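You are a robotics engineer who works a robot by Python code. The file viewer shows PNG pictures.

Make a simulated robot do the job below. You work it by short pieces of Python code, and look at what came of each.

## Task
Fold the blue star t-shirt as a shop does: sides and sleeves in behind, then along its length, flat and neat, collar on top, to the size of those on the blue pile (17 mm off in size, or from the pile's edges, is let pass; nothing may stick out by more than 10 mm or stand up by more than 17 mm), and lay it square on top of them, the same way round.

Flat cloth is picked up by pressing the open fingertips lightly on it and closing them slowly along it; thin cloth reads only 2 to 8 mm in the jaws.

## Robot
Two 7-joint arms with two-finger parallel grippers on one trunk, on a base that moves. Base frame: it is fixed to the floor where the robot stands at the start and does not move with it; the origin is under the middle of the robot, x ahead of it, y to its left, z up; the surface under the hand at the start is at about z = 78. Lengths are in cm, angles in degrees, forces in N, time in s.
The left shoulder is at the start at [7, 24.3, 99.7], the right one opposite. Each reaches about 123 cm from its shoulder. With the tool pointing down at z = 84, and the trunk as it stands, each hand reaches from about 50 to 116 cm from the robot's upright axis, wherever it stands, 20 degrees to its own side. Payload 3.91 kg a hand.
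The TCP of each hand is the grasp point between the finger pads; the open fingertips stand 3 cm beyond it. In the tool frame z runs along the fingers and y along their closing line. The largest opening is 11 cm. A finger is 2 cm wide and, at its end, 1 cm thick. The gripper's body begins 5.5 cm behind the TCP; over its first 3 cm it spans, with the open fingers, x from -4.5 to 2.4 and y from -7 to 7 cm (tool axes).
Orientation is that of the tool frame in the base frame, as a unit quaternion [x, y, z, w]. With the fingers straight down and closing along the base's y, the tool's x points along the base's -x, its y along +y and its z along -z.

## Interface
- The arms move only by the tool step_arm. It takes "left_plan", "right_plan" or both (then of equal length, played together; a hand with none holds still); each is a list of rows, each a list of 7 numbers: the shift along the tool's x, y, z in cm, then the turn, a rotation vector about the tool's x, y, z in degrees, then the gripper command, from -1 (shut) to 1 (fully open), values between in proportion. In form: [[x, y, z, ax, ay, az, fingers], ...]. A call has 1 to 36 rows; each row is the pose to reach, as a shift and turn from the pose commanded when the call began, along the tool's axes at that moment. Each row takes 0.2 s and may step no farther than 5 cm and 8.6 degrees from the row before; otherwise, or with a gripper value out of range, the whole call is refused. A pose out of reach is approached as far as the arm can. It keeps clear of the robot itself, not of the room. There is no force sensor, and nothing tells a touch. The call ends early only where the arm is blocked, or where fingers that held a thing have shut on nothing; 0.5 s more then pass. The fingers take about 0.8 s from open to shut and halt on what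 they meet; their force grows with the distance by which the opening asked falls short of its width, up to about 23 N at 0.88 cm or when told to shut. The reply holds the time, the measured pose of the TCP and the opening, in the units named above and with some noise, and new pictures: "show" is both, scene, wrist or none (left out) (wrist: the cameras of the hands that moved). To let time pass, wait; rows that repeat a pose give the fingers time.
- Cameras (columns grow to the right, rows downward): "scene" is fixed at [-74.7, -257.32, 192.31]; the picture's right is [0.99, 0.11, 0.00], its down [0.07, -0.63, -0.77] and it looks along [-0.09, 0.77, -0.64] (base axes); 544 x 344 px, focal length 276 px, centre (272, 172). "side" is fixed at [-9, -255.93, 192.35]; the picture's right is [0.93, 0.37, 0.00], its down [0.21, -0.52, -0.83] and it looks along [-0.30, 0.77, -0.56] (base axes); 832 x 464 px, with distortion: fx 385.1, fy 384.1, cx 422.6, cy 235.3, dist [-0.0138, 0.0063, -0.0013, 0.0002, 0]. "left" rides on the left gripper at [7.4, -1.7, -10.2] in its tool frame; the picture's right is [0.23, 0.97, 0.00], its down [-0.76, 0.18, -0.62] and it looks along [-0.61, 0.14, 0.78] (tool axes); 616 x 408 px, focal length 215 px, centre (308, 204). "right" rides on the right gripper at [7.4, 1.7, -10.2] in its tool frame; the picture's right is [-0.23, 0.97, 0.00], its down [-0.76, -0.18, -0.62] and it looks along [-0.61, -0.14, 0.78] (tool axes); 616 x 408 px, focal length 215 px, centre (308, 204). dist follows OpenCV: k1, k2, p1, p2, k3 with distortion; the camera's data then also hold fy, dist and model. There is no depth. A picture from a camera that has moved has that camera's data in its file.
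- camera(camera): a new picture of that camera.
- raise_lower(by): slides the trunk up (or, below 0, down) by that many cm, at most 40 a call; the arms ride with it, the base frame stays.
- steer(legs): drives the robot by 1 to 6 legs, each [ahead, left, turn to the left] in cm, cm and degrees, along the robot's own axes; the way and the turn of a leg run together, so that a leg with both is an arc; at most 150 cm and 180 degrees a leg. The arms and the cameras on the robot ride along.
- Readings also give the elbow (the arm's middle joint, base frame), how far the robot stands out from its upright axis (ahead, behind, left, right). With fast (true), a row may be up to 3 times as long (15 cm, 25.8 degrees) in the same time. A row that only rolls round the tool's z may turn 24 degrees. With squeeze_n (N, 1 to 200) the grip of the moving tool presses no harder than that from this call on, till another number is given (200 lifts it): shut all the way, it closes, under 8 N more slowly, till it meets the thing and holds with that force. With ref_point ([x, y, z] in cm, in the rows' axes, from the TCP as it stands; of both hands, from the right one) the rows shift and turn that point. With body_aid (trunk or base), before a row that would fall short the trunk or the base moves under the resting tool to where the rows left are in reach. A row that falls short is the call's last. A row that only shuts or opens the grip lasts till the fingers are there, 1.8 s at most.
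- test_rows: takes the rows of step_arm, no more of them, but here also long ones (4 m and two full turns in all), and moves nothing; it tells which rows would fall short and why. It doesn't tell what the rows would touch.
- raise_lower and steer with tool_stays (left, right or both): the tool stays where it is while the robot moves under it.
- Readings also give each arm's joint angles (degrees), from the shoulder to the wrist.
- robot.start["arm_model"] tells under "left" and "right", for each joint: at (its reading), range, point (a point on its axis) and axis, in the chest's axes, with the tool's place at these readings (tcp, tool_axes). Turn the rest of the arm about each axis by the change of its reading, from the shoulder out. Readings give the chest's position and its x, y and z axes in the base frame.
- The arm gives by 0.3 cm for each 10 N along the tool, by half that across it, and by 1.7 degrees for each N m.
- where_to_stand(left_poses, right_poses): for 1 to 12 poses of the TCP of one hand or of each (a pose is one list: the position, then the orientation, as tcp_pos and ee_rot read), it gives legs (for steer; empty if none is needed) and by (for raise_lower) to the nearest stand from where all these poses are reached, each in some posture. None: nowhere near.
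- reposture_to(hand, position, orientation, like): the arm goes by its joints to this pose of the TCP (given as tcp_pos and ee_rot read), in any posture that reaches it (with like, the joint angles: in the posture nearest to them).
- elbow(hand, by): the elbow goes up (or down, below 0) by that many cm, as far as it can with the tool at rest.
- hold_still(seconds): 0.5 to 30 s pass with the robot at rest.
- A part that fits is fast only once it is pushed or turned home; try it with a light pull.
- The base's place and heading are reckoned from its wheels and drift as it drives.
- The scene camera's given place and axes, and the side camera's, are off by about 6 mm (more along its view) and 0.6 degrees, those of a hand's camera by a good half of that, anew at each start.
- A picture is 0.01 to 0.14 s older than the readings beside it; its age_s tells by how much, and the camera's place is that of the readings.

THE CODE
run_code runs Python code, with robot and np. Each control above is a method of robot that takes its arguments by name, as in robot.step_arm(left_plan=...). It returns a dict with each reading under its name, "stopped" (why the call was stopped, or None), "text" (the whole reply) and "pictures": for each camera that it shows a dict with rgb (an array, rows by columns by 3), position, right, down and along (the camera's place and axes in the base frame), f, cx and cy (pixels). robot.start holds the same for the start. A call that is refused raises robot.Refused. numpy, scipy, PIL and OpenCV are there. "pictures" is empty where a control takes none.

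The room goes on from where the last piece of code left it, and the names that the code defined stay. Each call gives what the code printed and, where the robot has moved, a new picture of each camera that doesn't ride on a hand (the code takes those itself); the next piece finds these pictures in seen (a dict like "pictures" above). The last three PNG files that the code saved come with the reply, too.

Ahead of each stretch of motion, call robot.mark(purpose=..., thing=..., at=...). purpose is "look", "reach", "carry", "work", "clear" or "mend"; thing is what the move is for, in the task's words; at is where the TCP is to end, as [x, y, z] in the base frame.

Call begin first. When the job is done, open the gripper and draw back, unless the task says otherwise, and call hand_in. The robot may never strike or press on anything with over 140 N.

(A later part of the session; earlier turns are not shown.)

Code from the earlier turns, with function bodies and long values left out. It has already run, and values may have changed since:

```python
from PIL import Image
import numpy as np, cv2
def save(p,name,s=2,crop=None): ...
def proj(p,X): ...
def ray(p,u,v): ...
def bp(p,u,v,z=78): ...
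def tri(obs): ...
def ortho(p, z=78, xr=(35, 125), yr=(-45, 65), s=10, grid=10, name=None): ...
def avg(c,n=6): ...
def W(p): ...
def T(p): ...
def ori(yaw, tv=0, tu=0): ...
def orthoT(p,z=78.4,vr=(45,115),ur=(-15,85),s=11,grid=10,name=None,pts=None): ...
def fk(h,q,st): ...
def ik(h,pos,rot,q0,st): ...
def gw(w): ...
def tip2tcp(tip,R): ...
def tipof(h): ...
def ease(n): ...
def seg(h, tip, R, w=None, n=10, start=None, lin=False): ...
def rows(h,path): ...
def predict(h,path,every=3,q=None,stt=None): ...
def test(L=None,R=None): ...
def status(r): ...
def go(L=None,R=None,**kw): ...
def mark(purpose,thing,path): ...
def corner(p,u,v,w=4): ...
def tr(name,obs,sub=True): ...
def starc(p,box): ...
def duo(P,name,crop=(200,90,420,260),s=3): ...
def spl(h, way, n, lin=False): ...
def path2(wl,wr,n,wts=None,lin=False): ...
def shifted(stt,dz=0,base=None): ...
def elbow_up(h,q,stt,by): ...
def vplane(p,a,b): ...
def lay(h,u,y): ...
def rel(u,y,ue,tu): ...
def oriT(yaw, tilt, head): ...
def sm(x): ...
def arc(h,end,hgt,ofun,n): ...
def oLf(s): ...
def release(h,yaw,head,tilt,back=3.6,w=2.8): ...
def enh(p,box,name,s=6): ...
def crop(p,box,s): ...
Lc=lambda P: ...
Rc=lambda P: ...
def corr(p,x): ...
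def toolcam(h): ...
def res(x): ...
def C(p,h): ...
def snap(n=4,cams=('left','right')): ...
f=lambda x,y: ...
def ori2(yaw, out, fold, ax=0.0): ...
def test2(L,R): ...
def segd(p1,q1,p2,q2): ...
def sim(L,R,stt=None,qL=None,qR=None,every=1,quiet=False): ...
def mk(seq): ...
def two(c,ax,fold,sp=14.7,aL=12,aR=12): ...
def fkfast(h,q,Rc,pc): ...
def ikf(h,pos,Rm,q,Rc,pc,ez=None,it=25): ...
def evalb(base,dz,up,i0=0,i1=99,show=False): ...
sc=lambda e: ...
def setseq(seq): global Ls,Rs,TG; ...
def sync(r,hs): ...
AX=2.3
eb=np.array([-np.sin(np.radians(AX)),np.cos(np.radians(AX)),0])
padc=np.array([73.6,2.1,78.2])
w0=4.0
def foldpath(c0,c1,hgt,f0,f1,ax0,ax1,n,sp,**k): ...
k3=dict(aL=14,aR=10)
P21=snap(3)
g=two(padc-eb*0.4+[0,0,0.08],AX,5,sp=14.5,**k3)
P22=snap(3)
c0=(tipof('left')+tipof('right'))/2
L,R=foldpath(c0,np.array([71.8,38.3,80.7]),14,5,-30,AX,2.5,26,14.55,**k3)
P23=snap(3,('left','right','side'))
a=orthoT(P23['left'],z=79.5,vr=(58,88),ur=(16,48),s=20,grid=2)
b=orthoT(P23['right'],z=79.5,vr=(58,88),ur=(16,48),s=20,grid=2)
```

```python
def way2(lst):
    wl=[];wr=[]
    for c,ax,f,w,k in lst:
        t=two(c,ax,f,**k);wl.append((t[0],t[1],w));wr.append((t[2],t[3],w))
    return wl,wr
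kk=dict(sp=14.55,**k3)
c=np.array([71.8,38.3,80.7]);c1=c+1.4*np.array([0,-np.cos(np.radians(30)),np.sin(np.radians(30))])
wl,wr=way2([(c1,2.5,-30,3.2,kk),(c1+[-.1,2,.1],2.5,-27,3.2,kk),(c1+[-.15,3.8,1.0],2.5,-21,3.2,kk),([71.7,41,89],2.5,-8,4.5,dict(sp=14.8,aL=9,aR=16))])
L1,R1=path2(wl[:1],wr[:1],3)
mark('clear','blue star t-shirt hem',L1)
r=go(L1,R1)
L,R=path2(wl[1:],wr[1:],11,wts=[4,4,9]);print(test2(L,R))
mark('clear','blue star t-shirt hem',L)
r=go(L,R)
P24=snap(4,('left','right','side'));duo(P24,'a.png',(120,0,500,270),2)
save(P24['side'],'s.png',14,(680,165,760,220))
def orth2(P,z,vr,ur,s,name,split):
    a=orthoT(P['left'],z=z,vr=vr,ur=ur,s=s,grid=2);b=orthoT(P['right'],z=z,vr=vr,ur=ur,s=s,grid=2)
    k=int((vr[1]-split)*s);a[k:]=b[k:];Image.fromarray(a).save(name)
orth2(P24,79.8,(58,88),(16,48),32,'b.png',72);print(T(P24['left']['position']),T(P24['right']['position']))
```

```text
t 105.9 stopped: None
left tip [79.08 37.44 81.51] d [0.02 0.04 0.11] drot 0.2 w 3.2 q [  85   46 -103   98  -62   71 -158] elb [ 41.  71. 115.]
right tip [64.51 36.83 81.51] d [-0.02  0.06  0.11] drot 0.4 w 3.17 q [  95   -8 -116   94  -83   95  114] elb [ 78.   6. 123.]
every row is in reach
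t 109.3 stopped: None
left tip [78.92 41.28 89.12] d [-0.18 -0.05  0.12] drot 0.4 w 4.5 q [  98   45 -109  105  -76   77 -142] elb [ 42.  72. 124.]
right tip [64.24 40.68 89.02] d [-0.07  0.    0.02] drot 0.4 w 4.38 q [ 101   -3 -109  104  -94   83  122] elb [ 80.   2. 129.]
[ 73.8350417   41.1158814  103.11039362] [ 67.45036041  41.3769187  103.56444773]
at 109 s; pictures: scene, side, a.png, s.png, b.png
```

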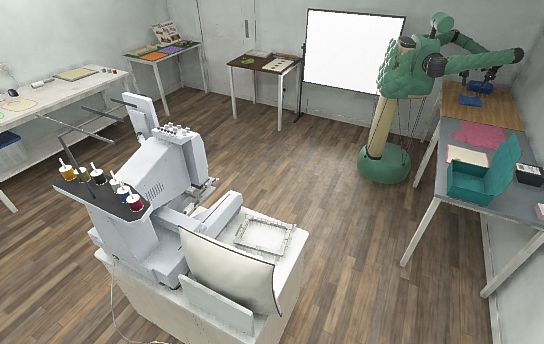

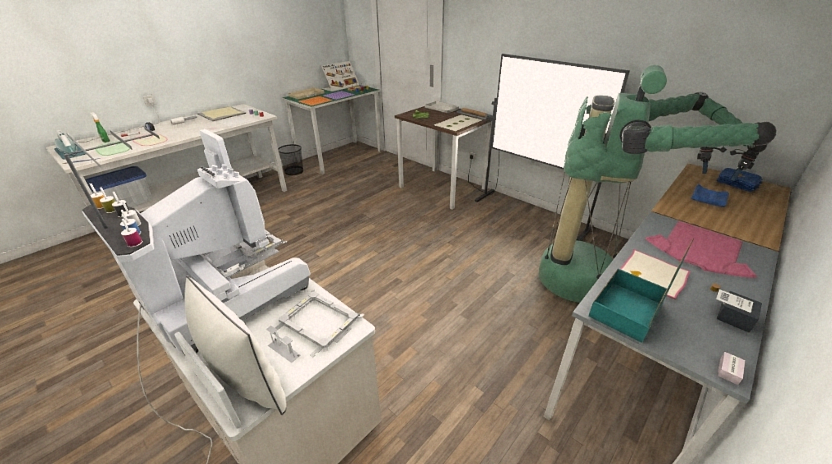

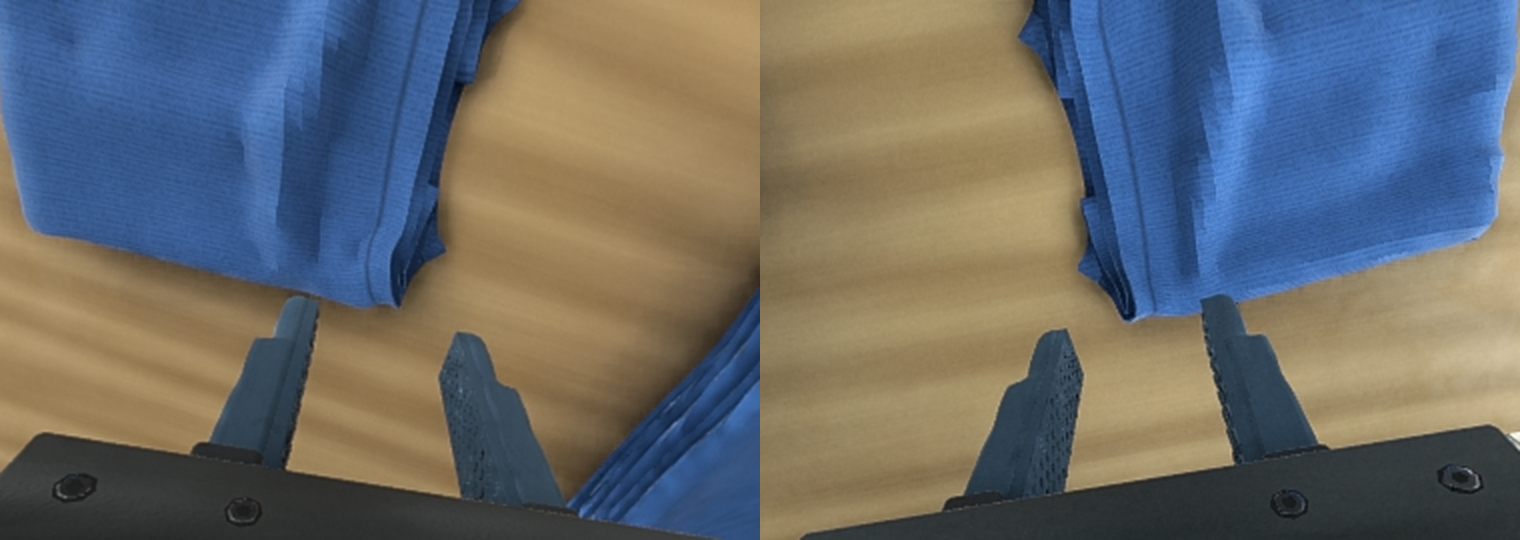

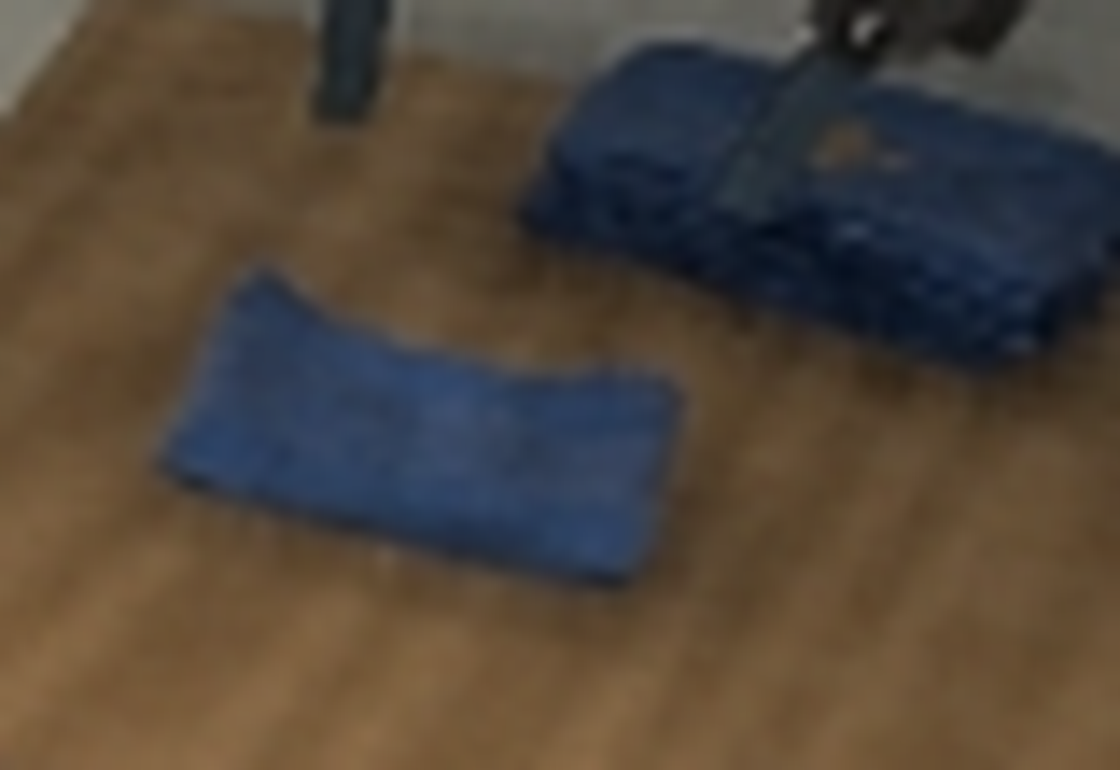

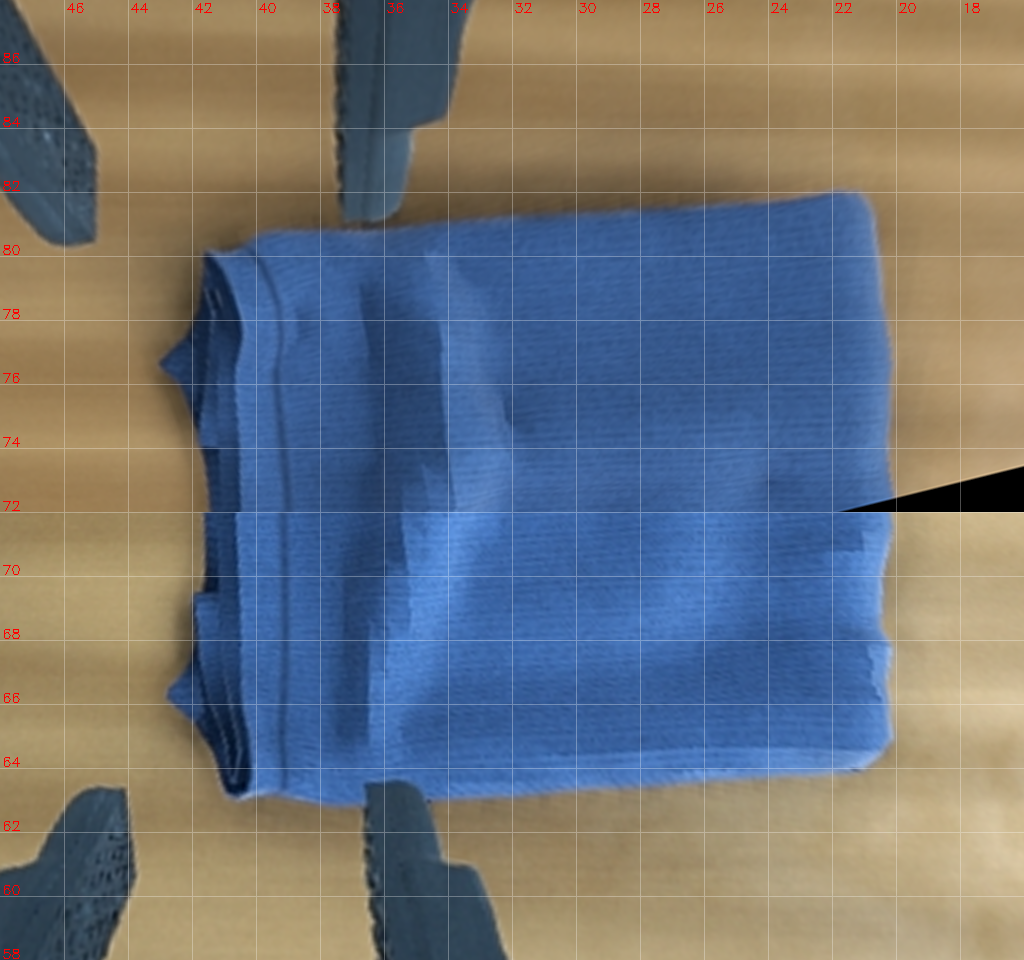

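```python
AX=2.5;eb=np.array([-np.sin(np.radians(AX)),np.cos(np.radians(AX)),0])
k4=dict(sp=13.9,aL=8,aR=19);w0=5.2
padc=np.array([71.98,37.7,78.42]);dzL=np.array([0,0,-.08]);dzR=np.array([0,0,.1])
g=two(padc+eb*w0/2,AX,-7,**k4)
L,R=path2([(g[0]+[0,0,3],g[1],w0),(g[0]+dzL,g[1],w0)],[(g[2]+[0,0,3],g[3],w0),(g[2]+dzR,g[3],w0)],8,wts=[8,5])
print(test2(L,R))
mark('reach','folded blue star t-shirt',L)
r=go(L,R)
P25=snap(3);duo(P25,'a.png',(200,20,420,260),3)
```

```text
every row is in reach
t 111.5 stopped: None
left tip [78.7  40.5  78.59] d [-0.11 -0.1   0.25] drot 0.2 w 5.2 q [  91   43 -112  103  -84   70 -140] elb [ 43.  71. 120.]
right tip [64.85 40.03 78.72] d [-0.07  0.04  0.2 ] drot 0.1 w 5.08 q [  95   -5 -117  102 -104   79  126] elb [ 79.   3. 123.]
at 112 s; pictures: scene, side, a.png
```

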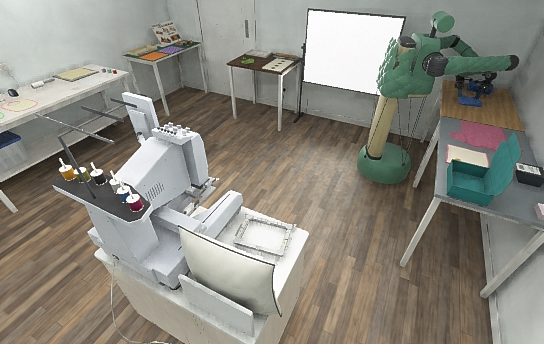

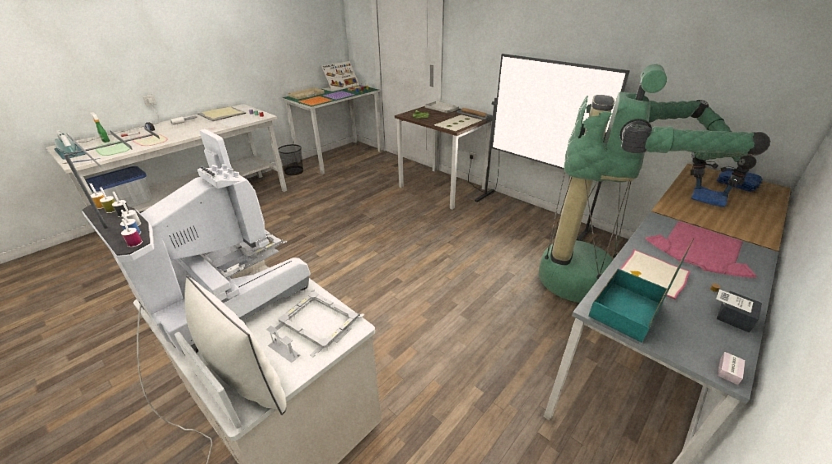

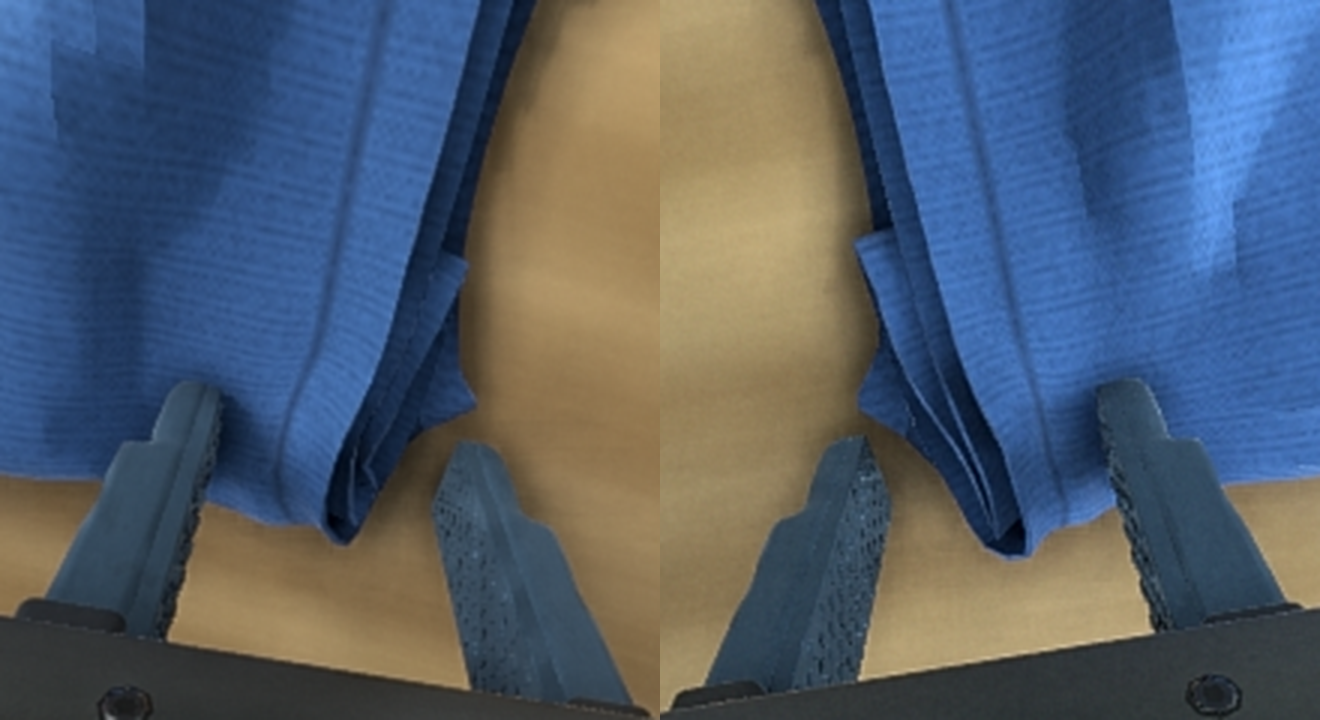

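```python
g=two(padc+eb*0.5+[0,0,-.27],AX,-8,**k4)
L=seg('left',g[0]+dzL,g[1],w=0.9,n=7,lin=True);R=seg('right',g[2]+dzR+[0,0,-.04],g[3],w=0.9,n=7,lin=True)
L+=[(L[-1][0],L[-1][1],-1)];R+=[(R[-1][0],R[-1][1],-1)]
mark('carry','folded blue star t-shirt',L)
r=go(L,R)
P26=snap(3);duo(P26,'a.png',(200,20,420,260),3)
```

```text
t 113.7 stopped: None
left tip [78.86 38.57 78.69] d [-0.04  0.07  0.62] drot 0.4 w 0.65 q [  90   42 -112  103  -84   69 -139] elb [ 44.  70. 119.]
right tip [64.88 38.12 78.69] d [-0.13  0.23  0.48] drot 0.2 w 0.75 q [  95   -4 -117  104 -104   80  127] elb [ 80.   2. 123.]
at 114 s; pictures: scene, side, a.png
```

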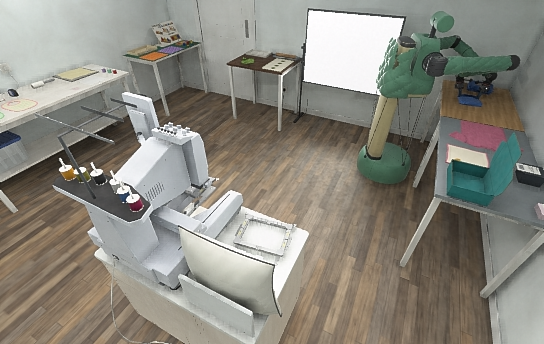

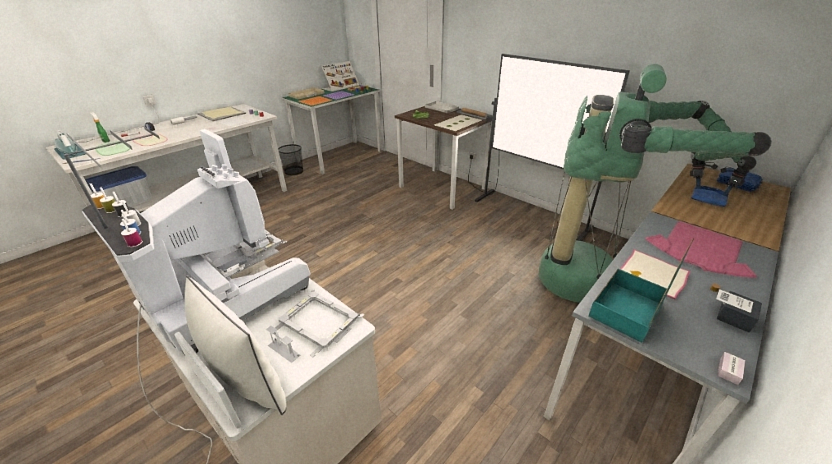

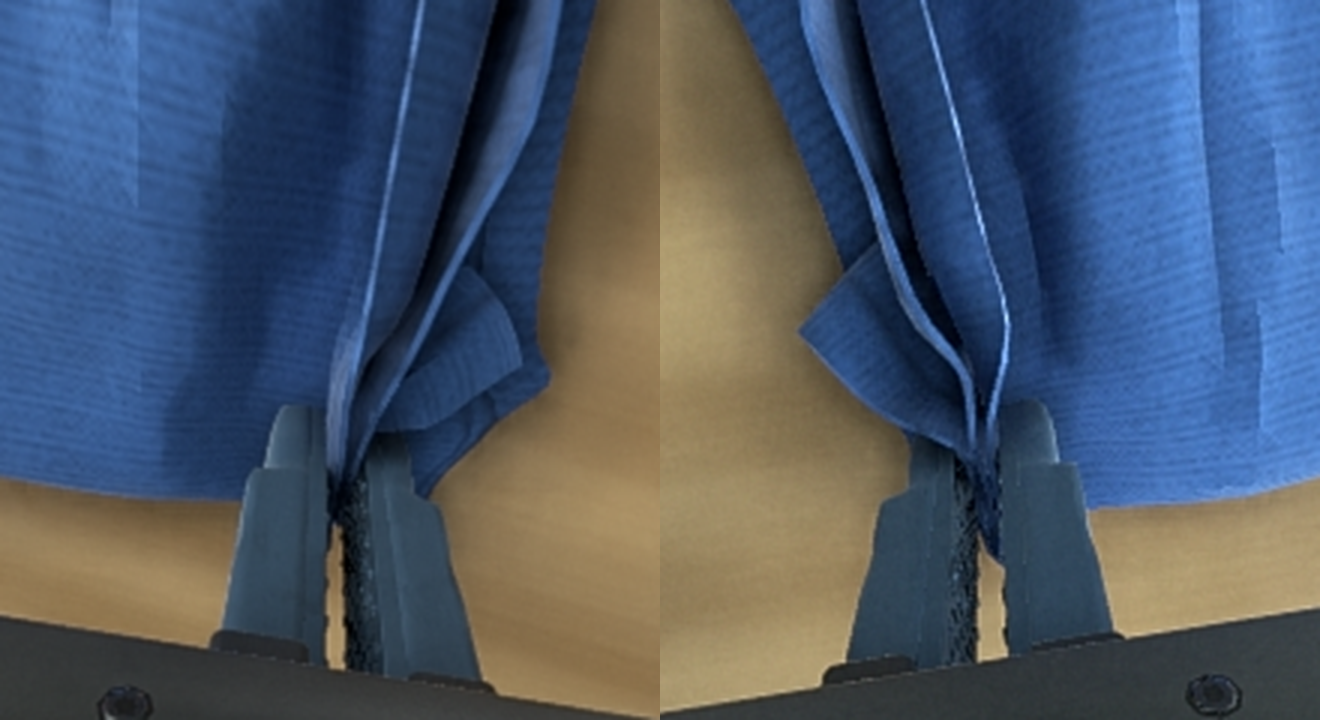

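```python
cc=padc+eb*0.5
wl,wr=way2([([cc[0],cc[1]-.3,81],AX,-8,None,k4),([cc[0],cc[1]-.6,84.5],AX,-6,None,k4)])
L,R=path2(wl,wr,6)
r=go(L,R)
P27=snap(3,('left','right','side'));duo(P27,'a.png',(200,20,420,260),3);save(P27['side'],'s.png',14,(680,160,760,215))
```

```text
t 118.8 stopped: None
left tip [78.76 37.89 84.64] d [-0.14 -0.02  0.14] drot 0.2 w 0.5 q [  94   42 -110  106  -82   74 -137] elb [ 44.  70. 122.]
right tip [64.97 37.34 84.62] d [-0.05  0.04  0.12] drot 0.5 w 0.65 q [  99   -1 -114  108 -101   81  127] elb [ 81.   0. 127.]
at 120 s; pictures: scene, side, a.png, s.png
```

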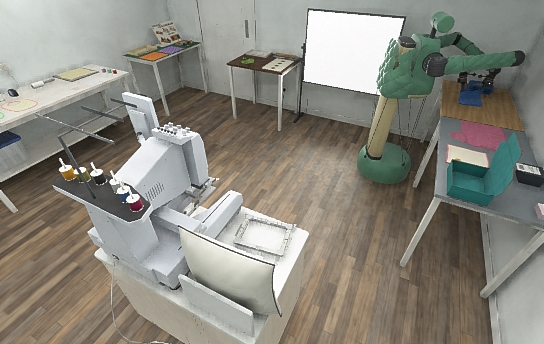

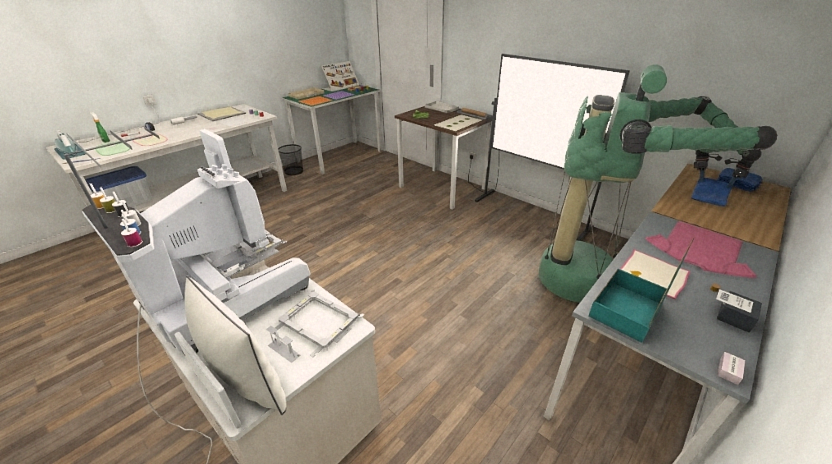

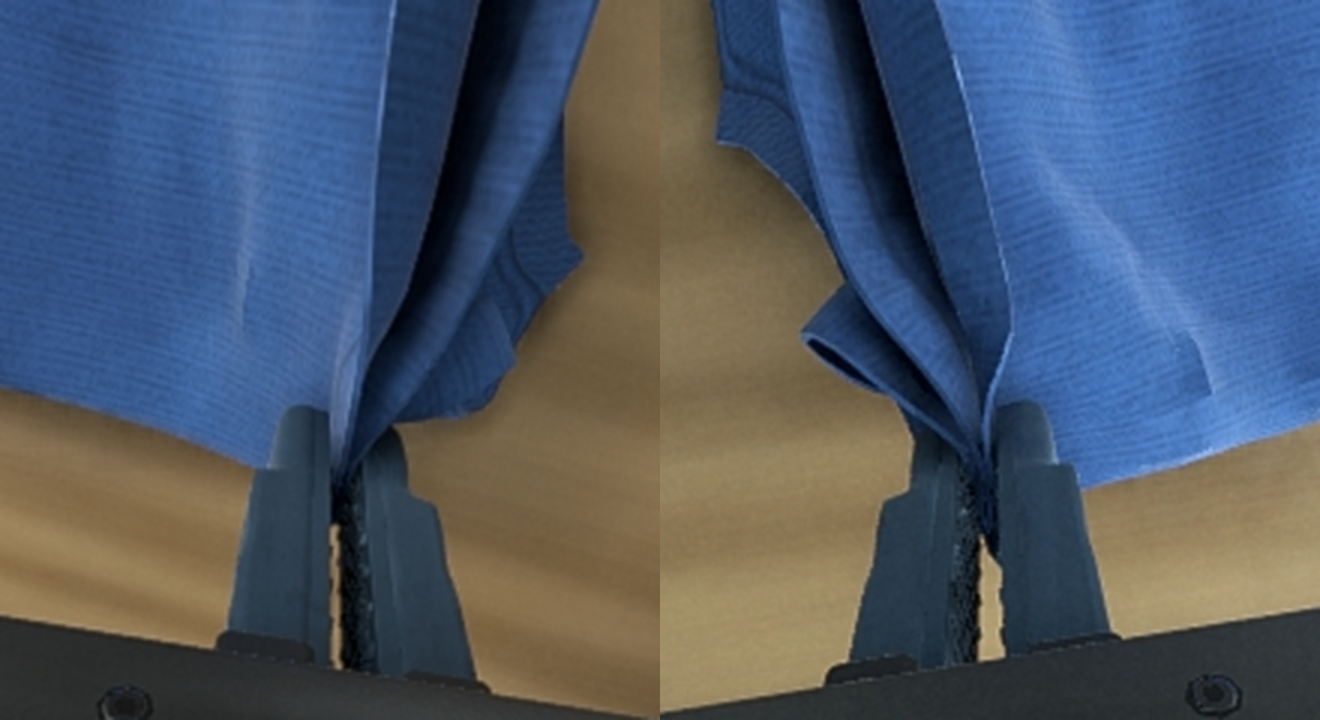

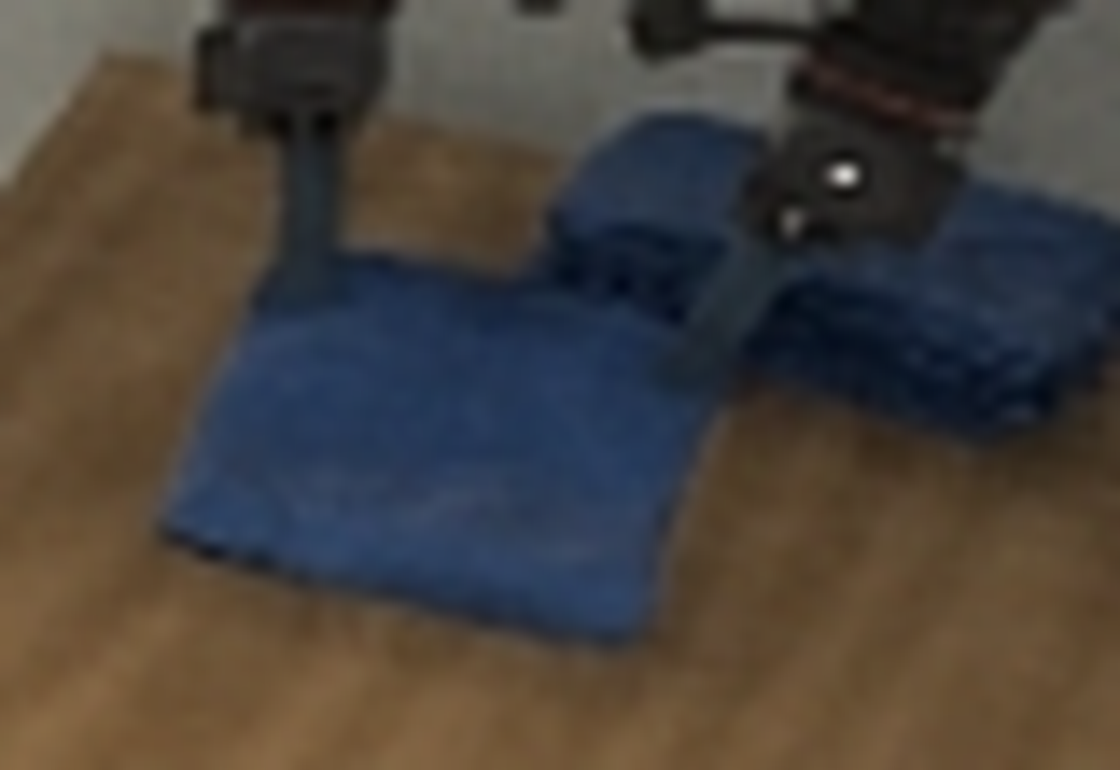

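```python
save(P27['left'],'l.png');save(P27['right'],'r.png')
a=orthoT(P27['left'],z=78.5,vr=(58,88),ur=(30,50),s=30,grid=2);b=orthoT(P27['right'],z=78.5,vr=(58,88),ur=(30,50),s=30,grid=2);Image.fromarray(np.hstack([a,b])).save('b.png')
```

```text
at 120 s; pictures: l.png, r.png, b.png
```

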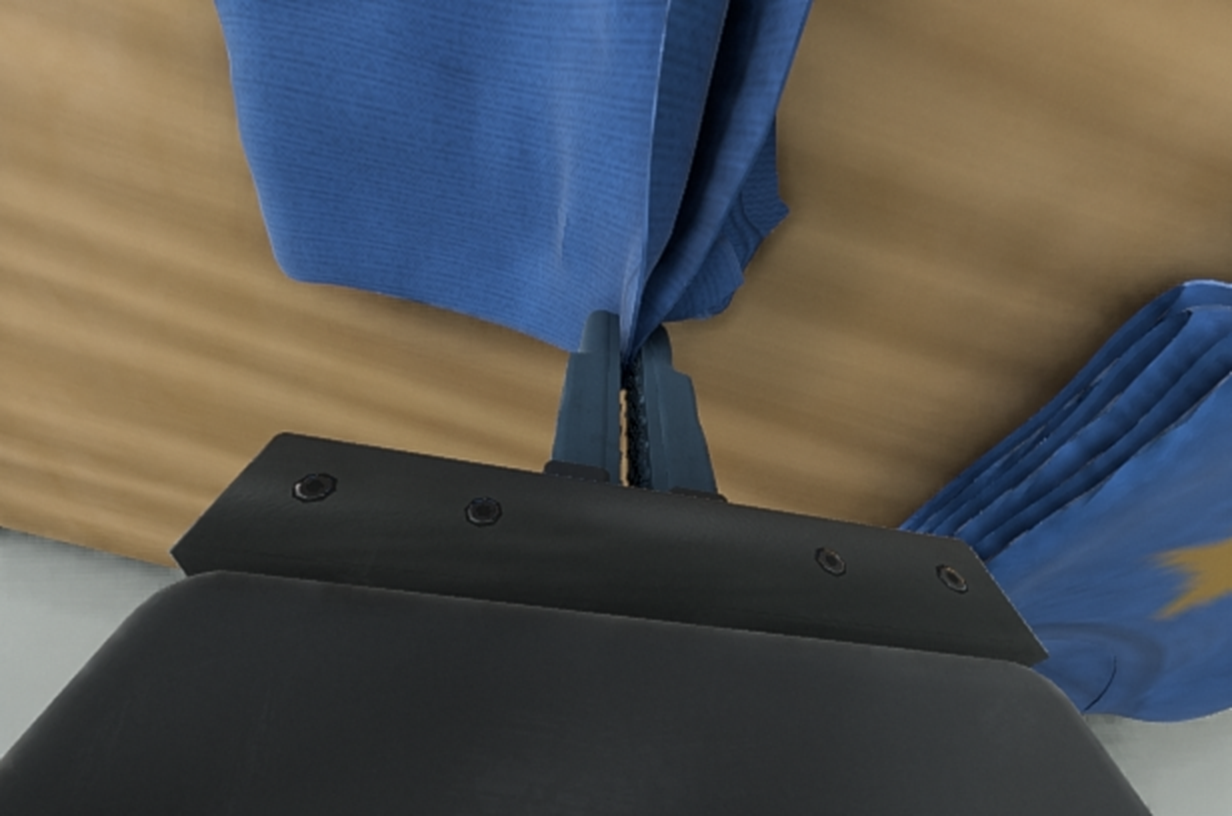

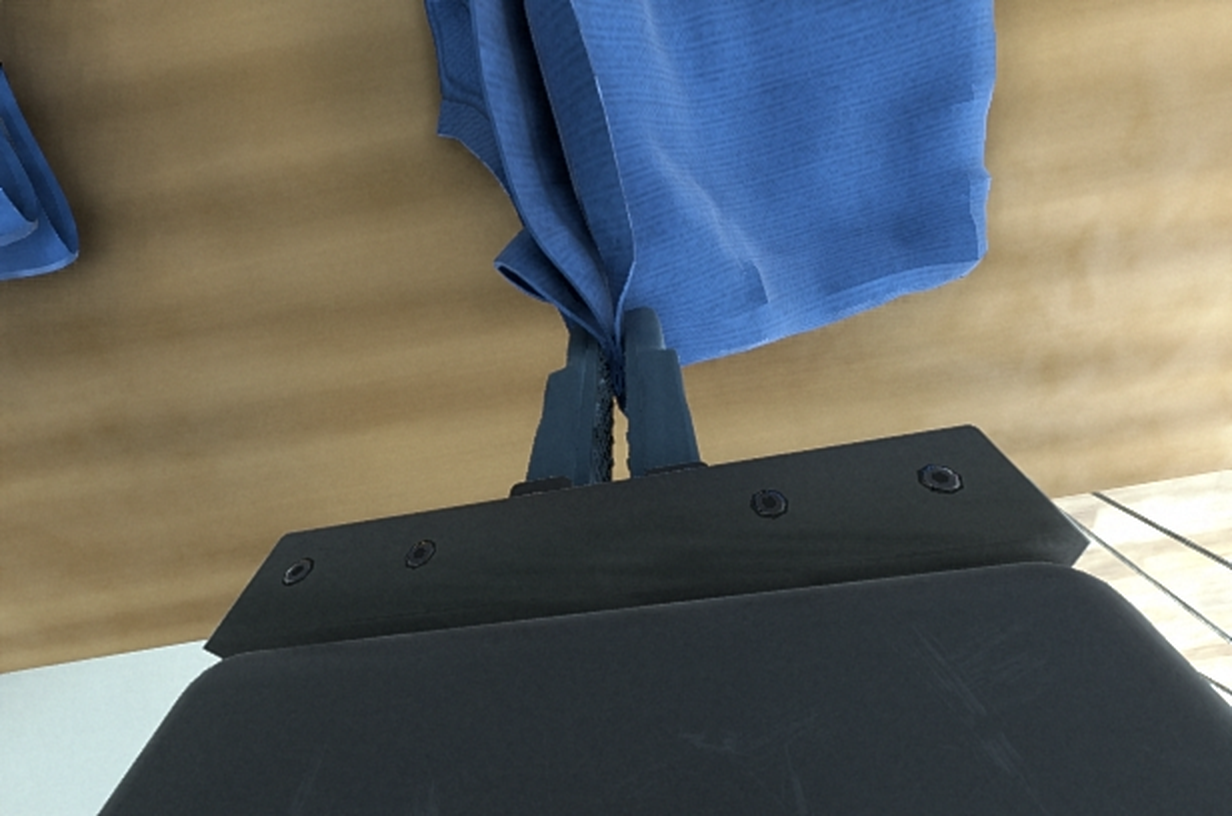

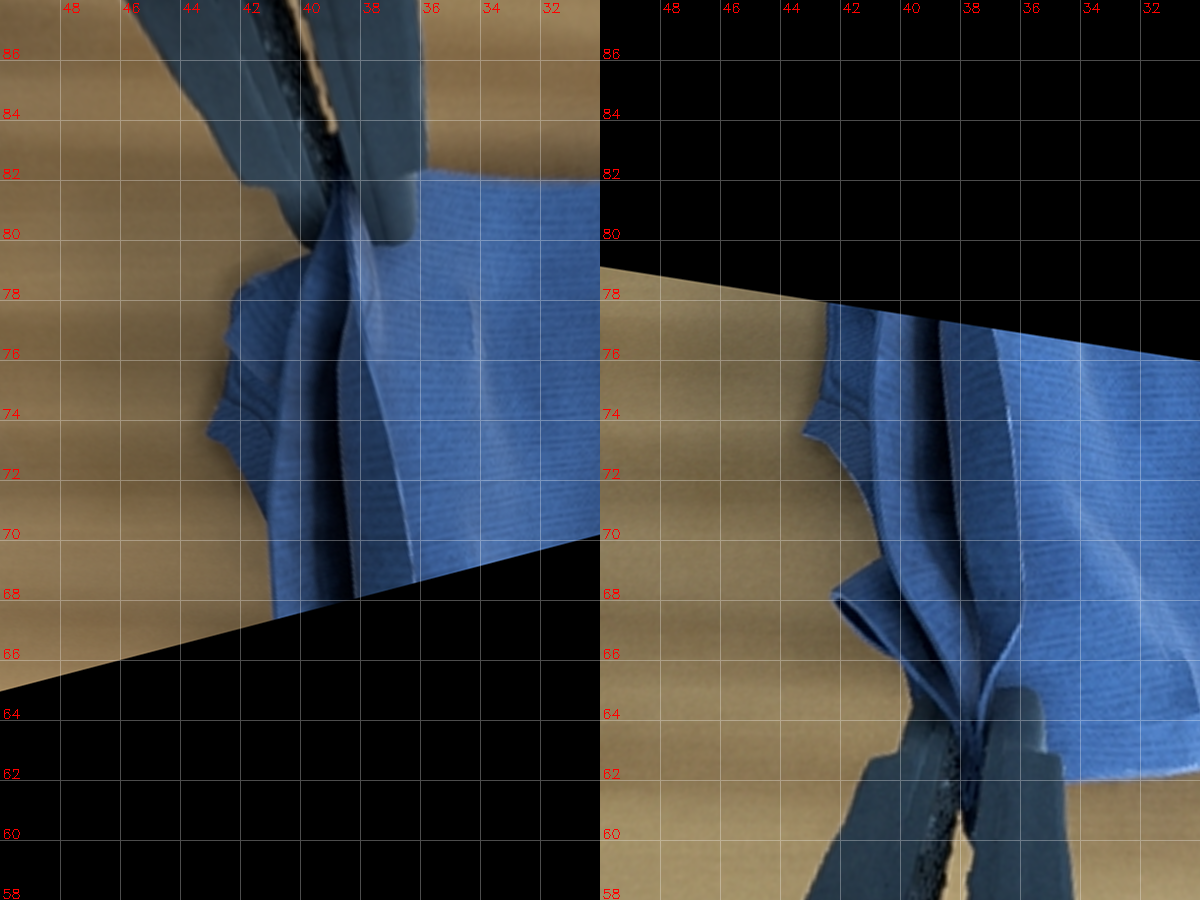

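```python
wl,wr=way2([([70.7,37.7,82.7],4.5,-8,None,k4),([70.0,38.0,81.0],6,-10,None,k4),([69.75,38.2,79.9],7,-12,None,k4)])
wr[-1]=(wr[-1][0]+[0,0,-.4],wr[-1][1],None)
L,R=path2(wl,wr,7);print(test2(L,R))
mark('mend','far shoulder of the folded shirt',L)
r=go(L,R)
P28=snap(3);duo(P28,'a.png',(200,20,420,260),3)
a=orthoT(P28['left'],z=78.6,vr=(58,88),ur=(20,50),s=22,grid=2);b=orthoT(P28['right'],z=78.6,vr=(58,88),ur=(20,50),s=22,grid=2);Image.fromarray(np.hstack([a,b])).save('b.png')
```

```text
every row is in reach
t 121.6 stopped: None
left tip [76.55 39.08 80.  ] d [-0.1   0.03  0.1 ] drot 0.2 w 0.5 q [  90   46 -110  107  -82   67 -137] elb [ 41.  72. 119.]
right tip [62.82 37.43 79.62] d [-0.03  0.08  0.12] drot 0.3 w 0.65 q [  96   -5 -118  106 -102   82  124] elb [ 79.   4. 125.]
at 122 s; pictures: scene, side, a.png, b.png
```

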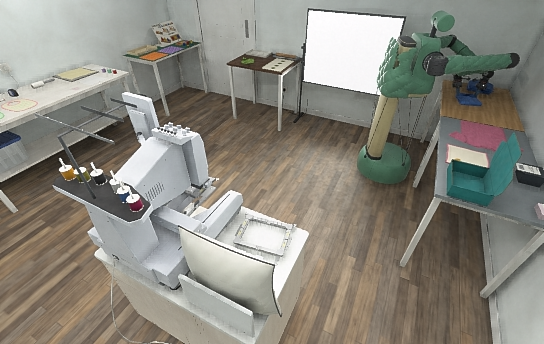

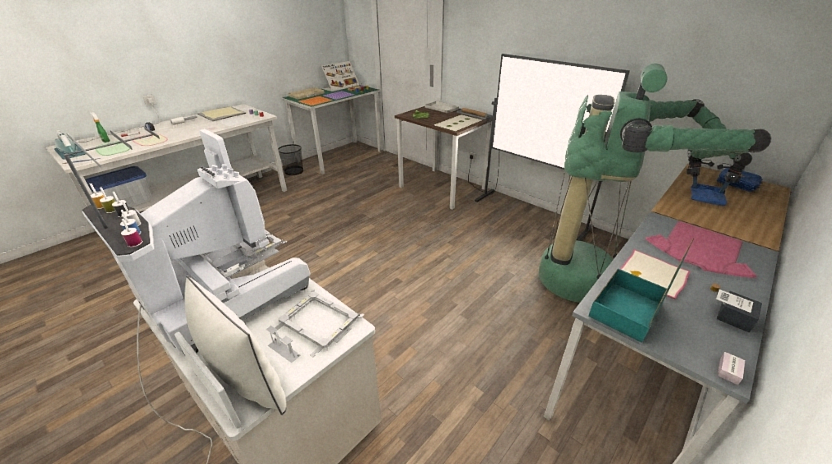

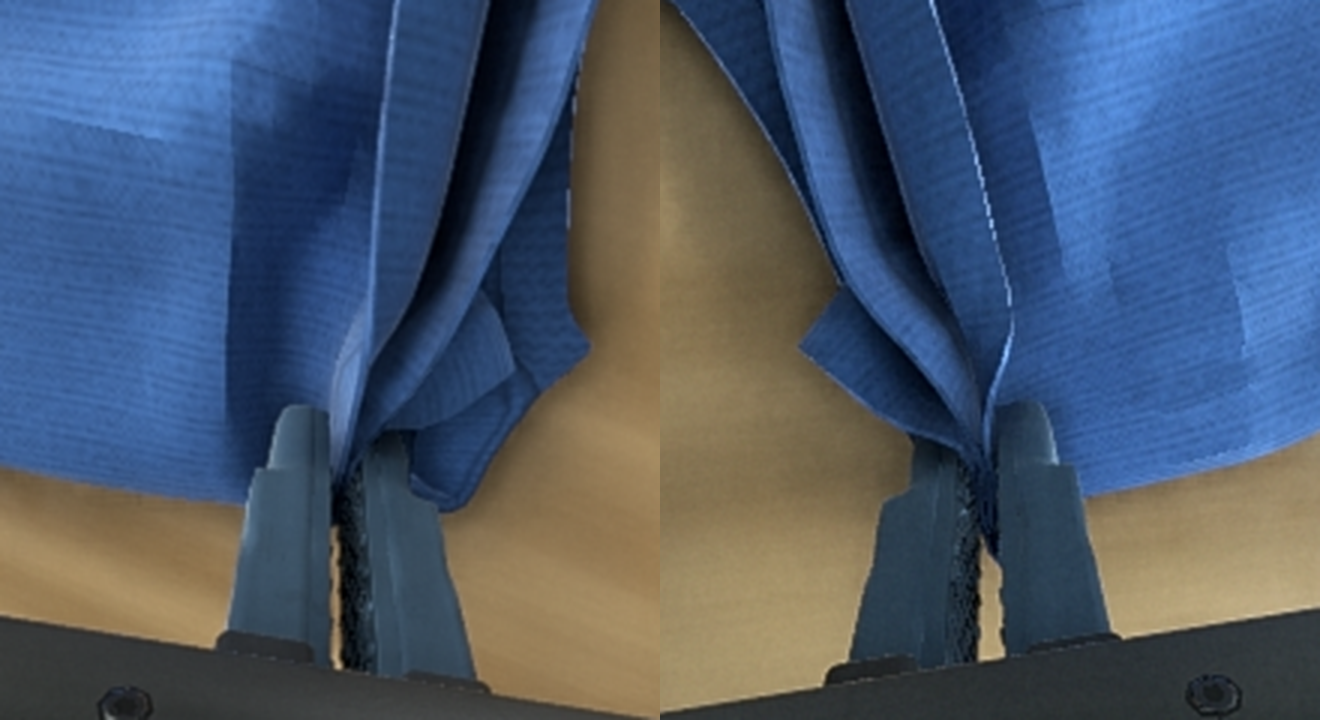

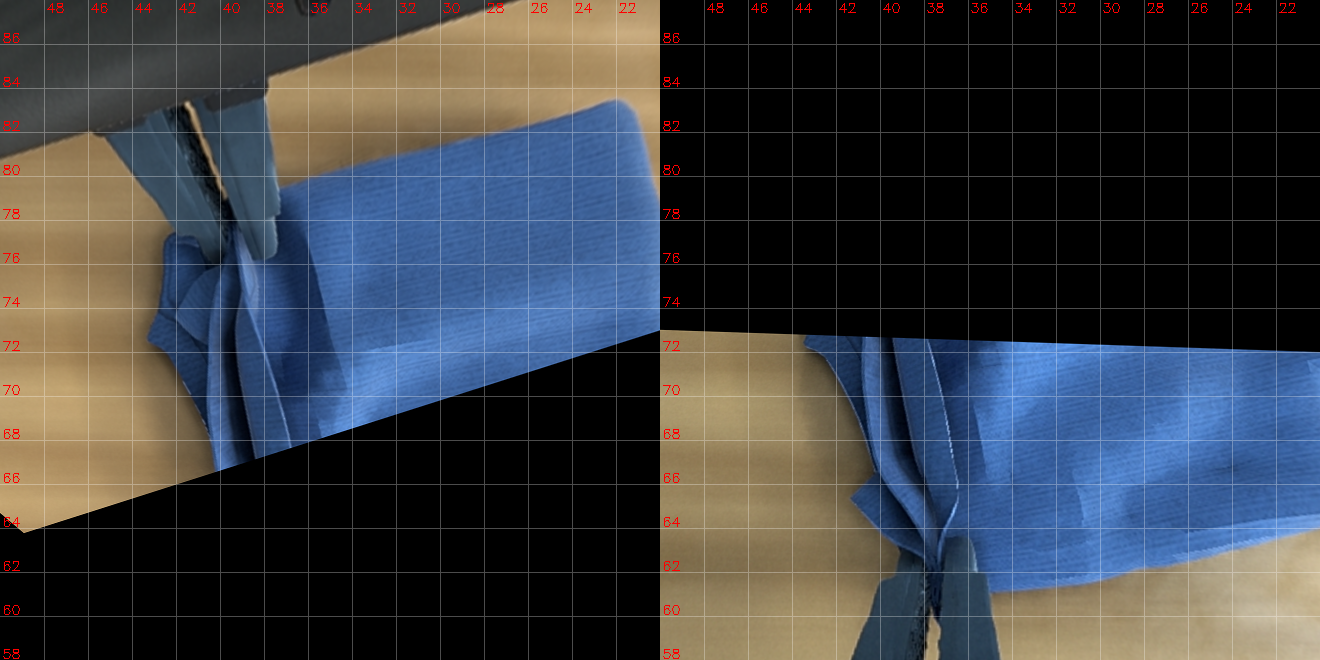

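```python
AX=7.0;ea=np.array([np.cos(np.radians(AX)),np.sin(np.radians(AX)),0]);eb=np.array([-ea[1],ea[0],0])
pad=tipof('left')-eb*0.25;pad[2]=0;w0=5.2
oLt=lambda f:ori2(0,-8,f,AX)
pad2=pad-ea*0.35-eb*0.1
L,_=path2([(pad+eb*1.5+[0,0,80.3],oLt(-5),3.0),(pad2+eb*w0/2+[0,0,80.5],oLt(-3),w0),(pad2+eb*w0/2+[0,0,78.28],oLt(-8.5),w0)],None,10,wts=[3,3,4],lin=True)
test(L)
r=go(L)
P29=snap(3);save(P29['left'],'a.png',5,(180,20,440,260))
```

```text
every row is in reach
t 124.2 stopped: None
left tip [75.98 41.28 78.67] d [-0.04  0.04  0.39] drot 0.1 w 5.22 q [  90   47 -112  106  -84   68 -136] elb [ 41.  72. 119.]
right tip [62.79 37.36 79.61] d [-0.06  0.01  0.11] drot 0.1 w 0.65 q [  96   -5 -117  106 -102   82  124] elb [ 79.   4. 125.]
at 124 s; pictures: scene, side, a.png
```

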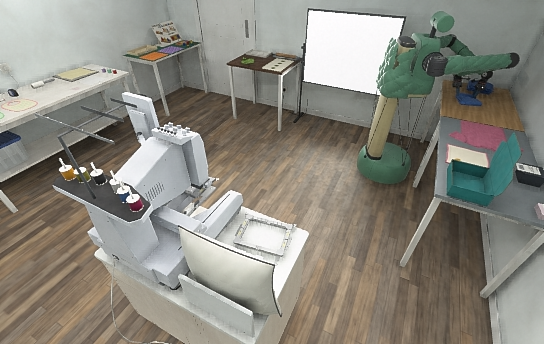

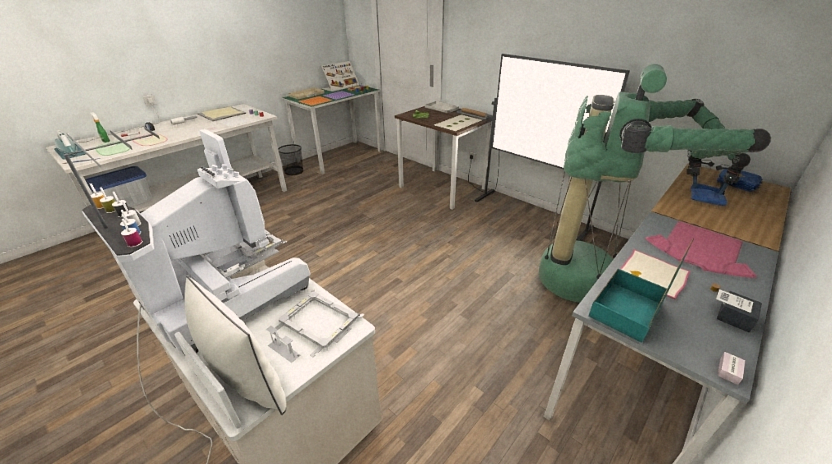

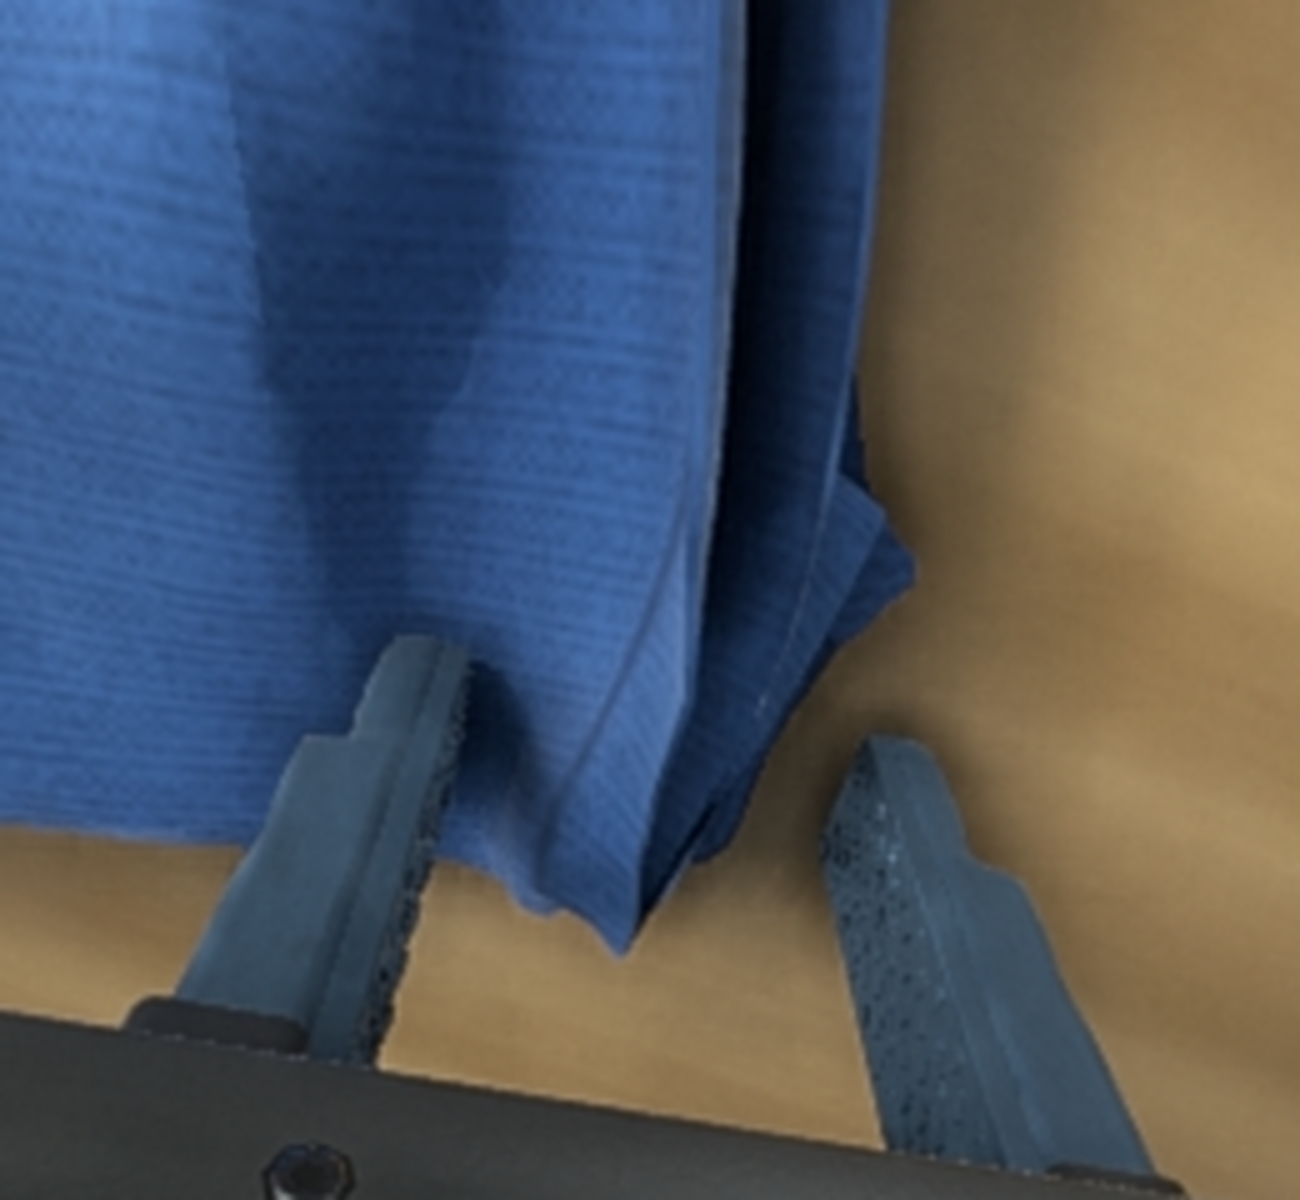

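```python
L=[]
for w in np.linspace(4.75,1.15,9):
    t=np.interp(w,[1,2,3.5,5.2],[23,17,11.5,8.5]);L.append((pad2+eb*w/2*np.cos(np.radians(t))+[0,0,78.3],oLt(-t),gw(w)))
L.append((L[-1][0]-eb*0.15,L[-1][1],-1));L.append(L[-1])
r=go(L)
P30=snap(3);save(P30['left'],'a.png',5,(180,20,440,260))
```

```text
t 127.0 stopped: None
left tip [76.28 39.05 78.72] d [-0.02  0.01  0.42] drot 0.4 w 0.8 q [  86   49 -108  105  -74   62 -146] elb [ 38.  73. 117.]
right tip [62.83 37.39 79.58] d [-0.02  0.04  0.08] drot 0.1 w 0.65 q [  96   -5 -117  106 -102   82  123] elb [ 79.   4. 125.]
at 127 s; pictures: scene, side, a.png
```

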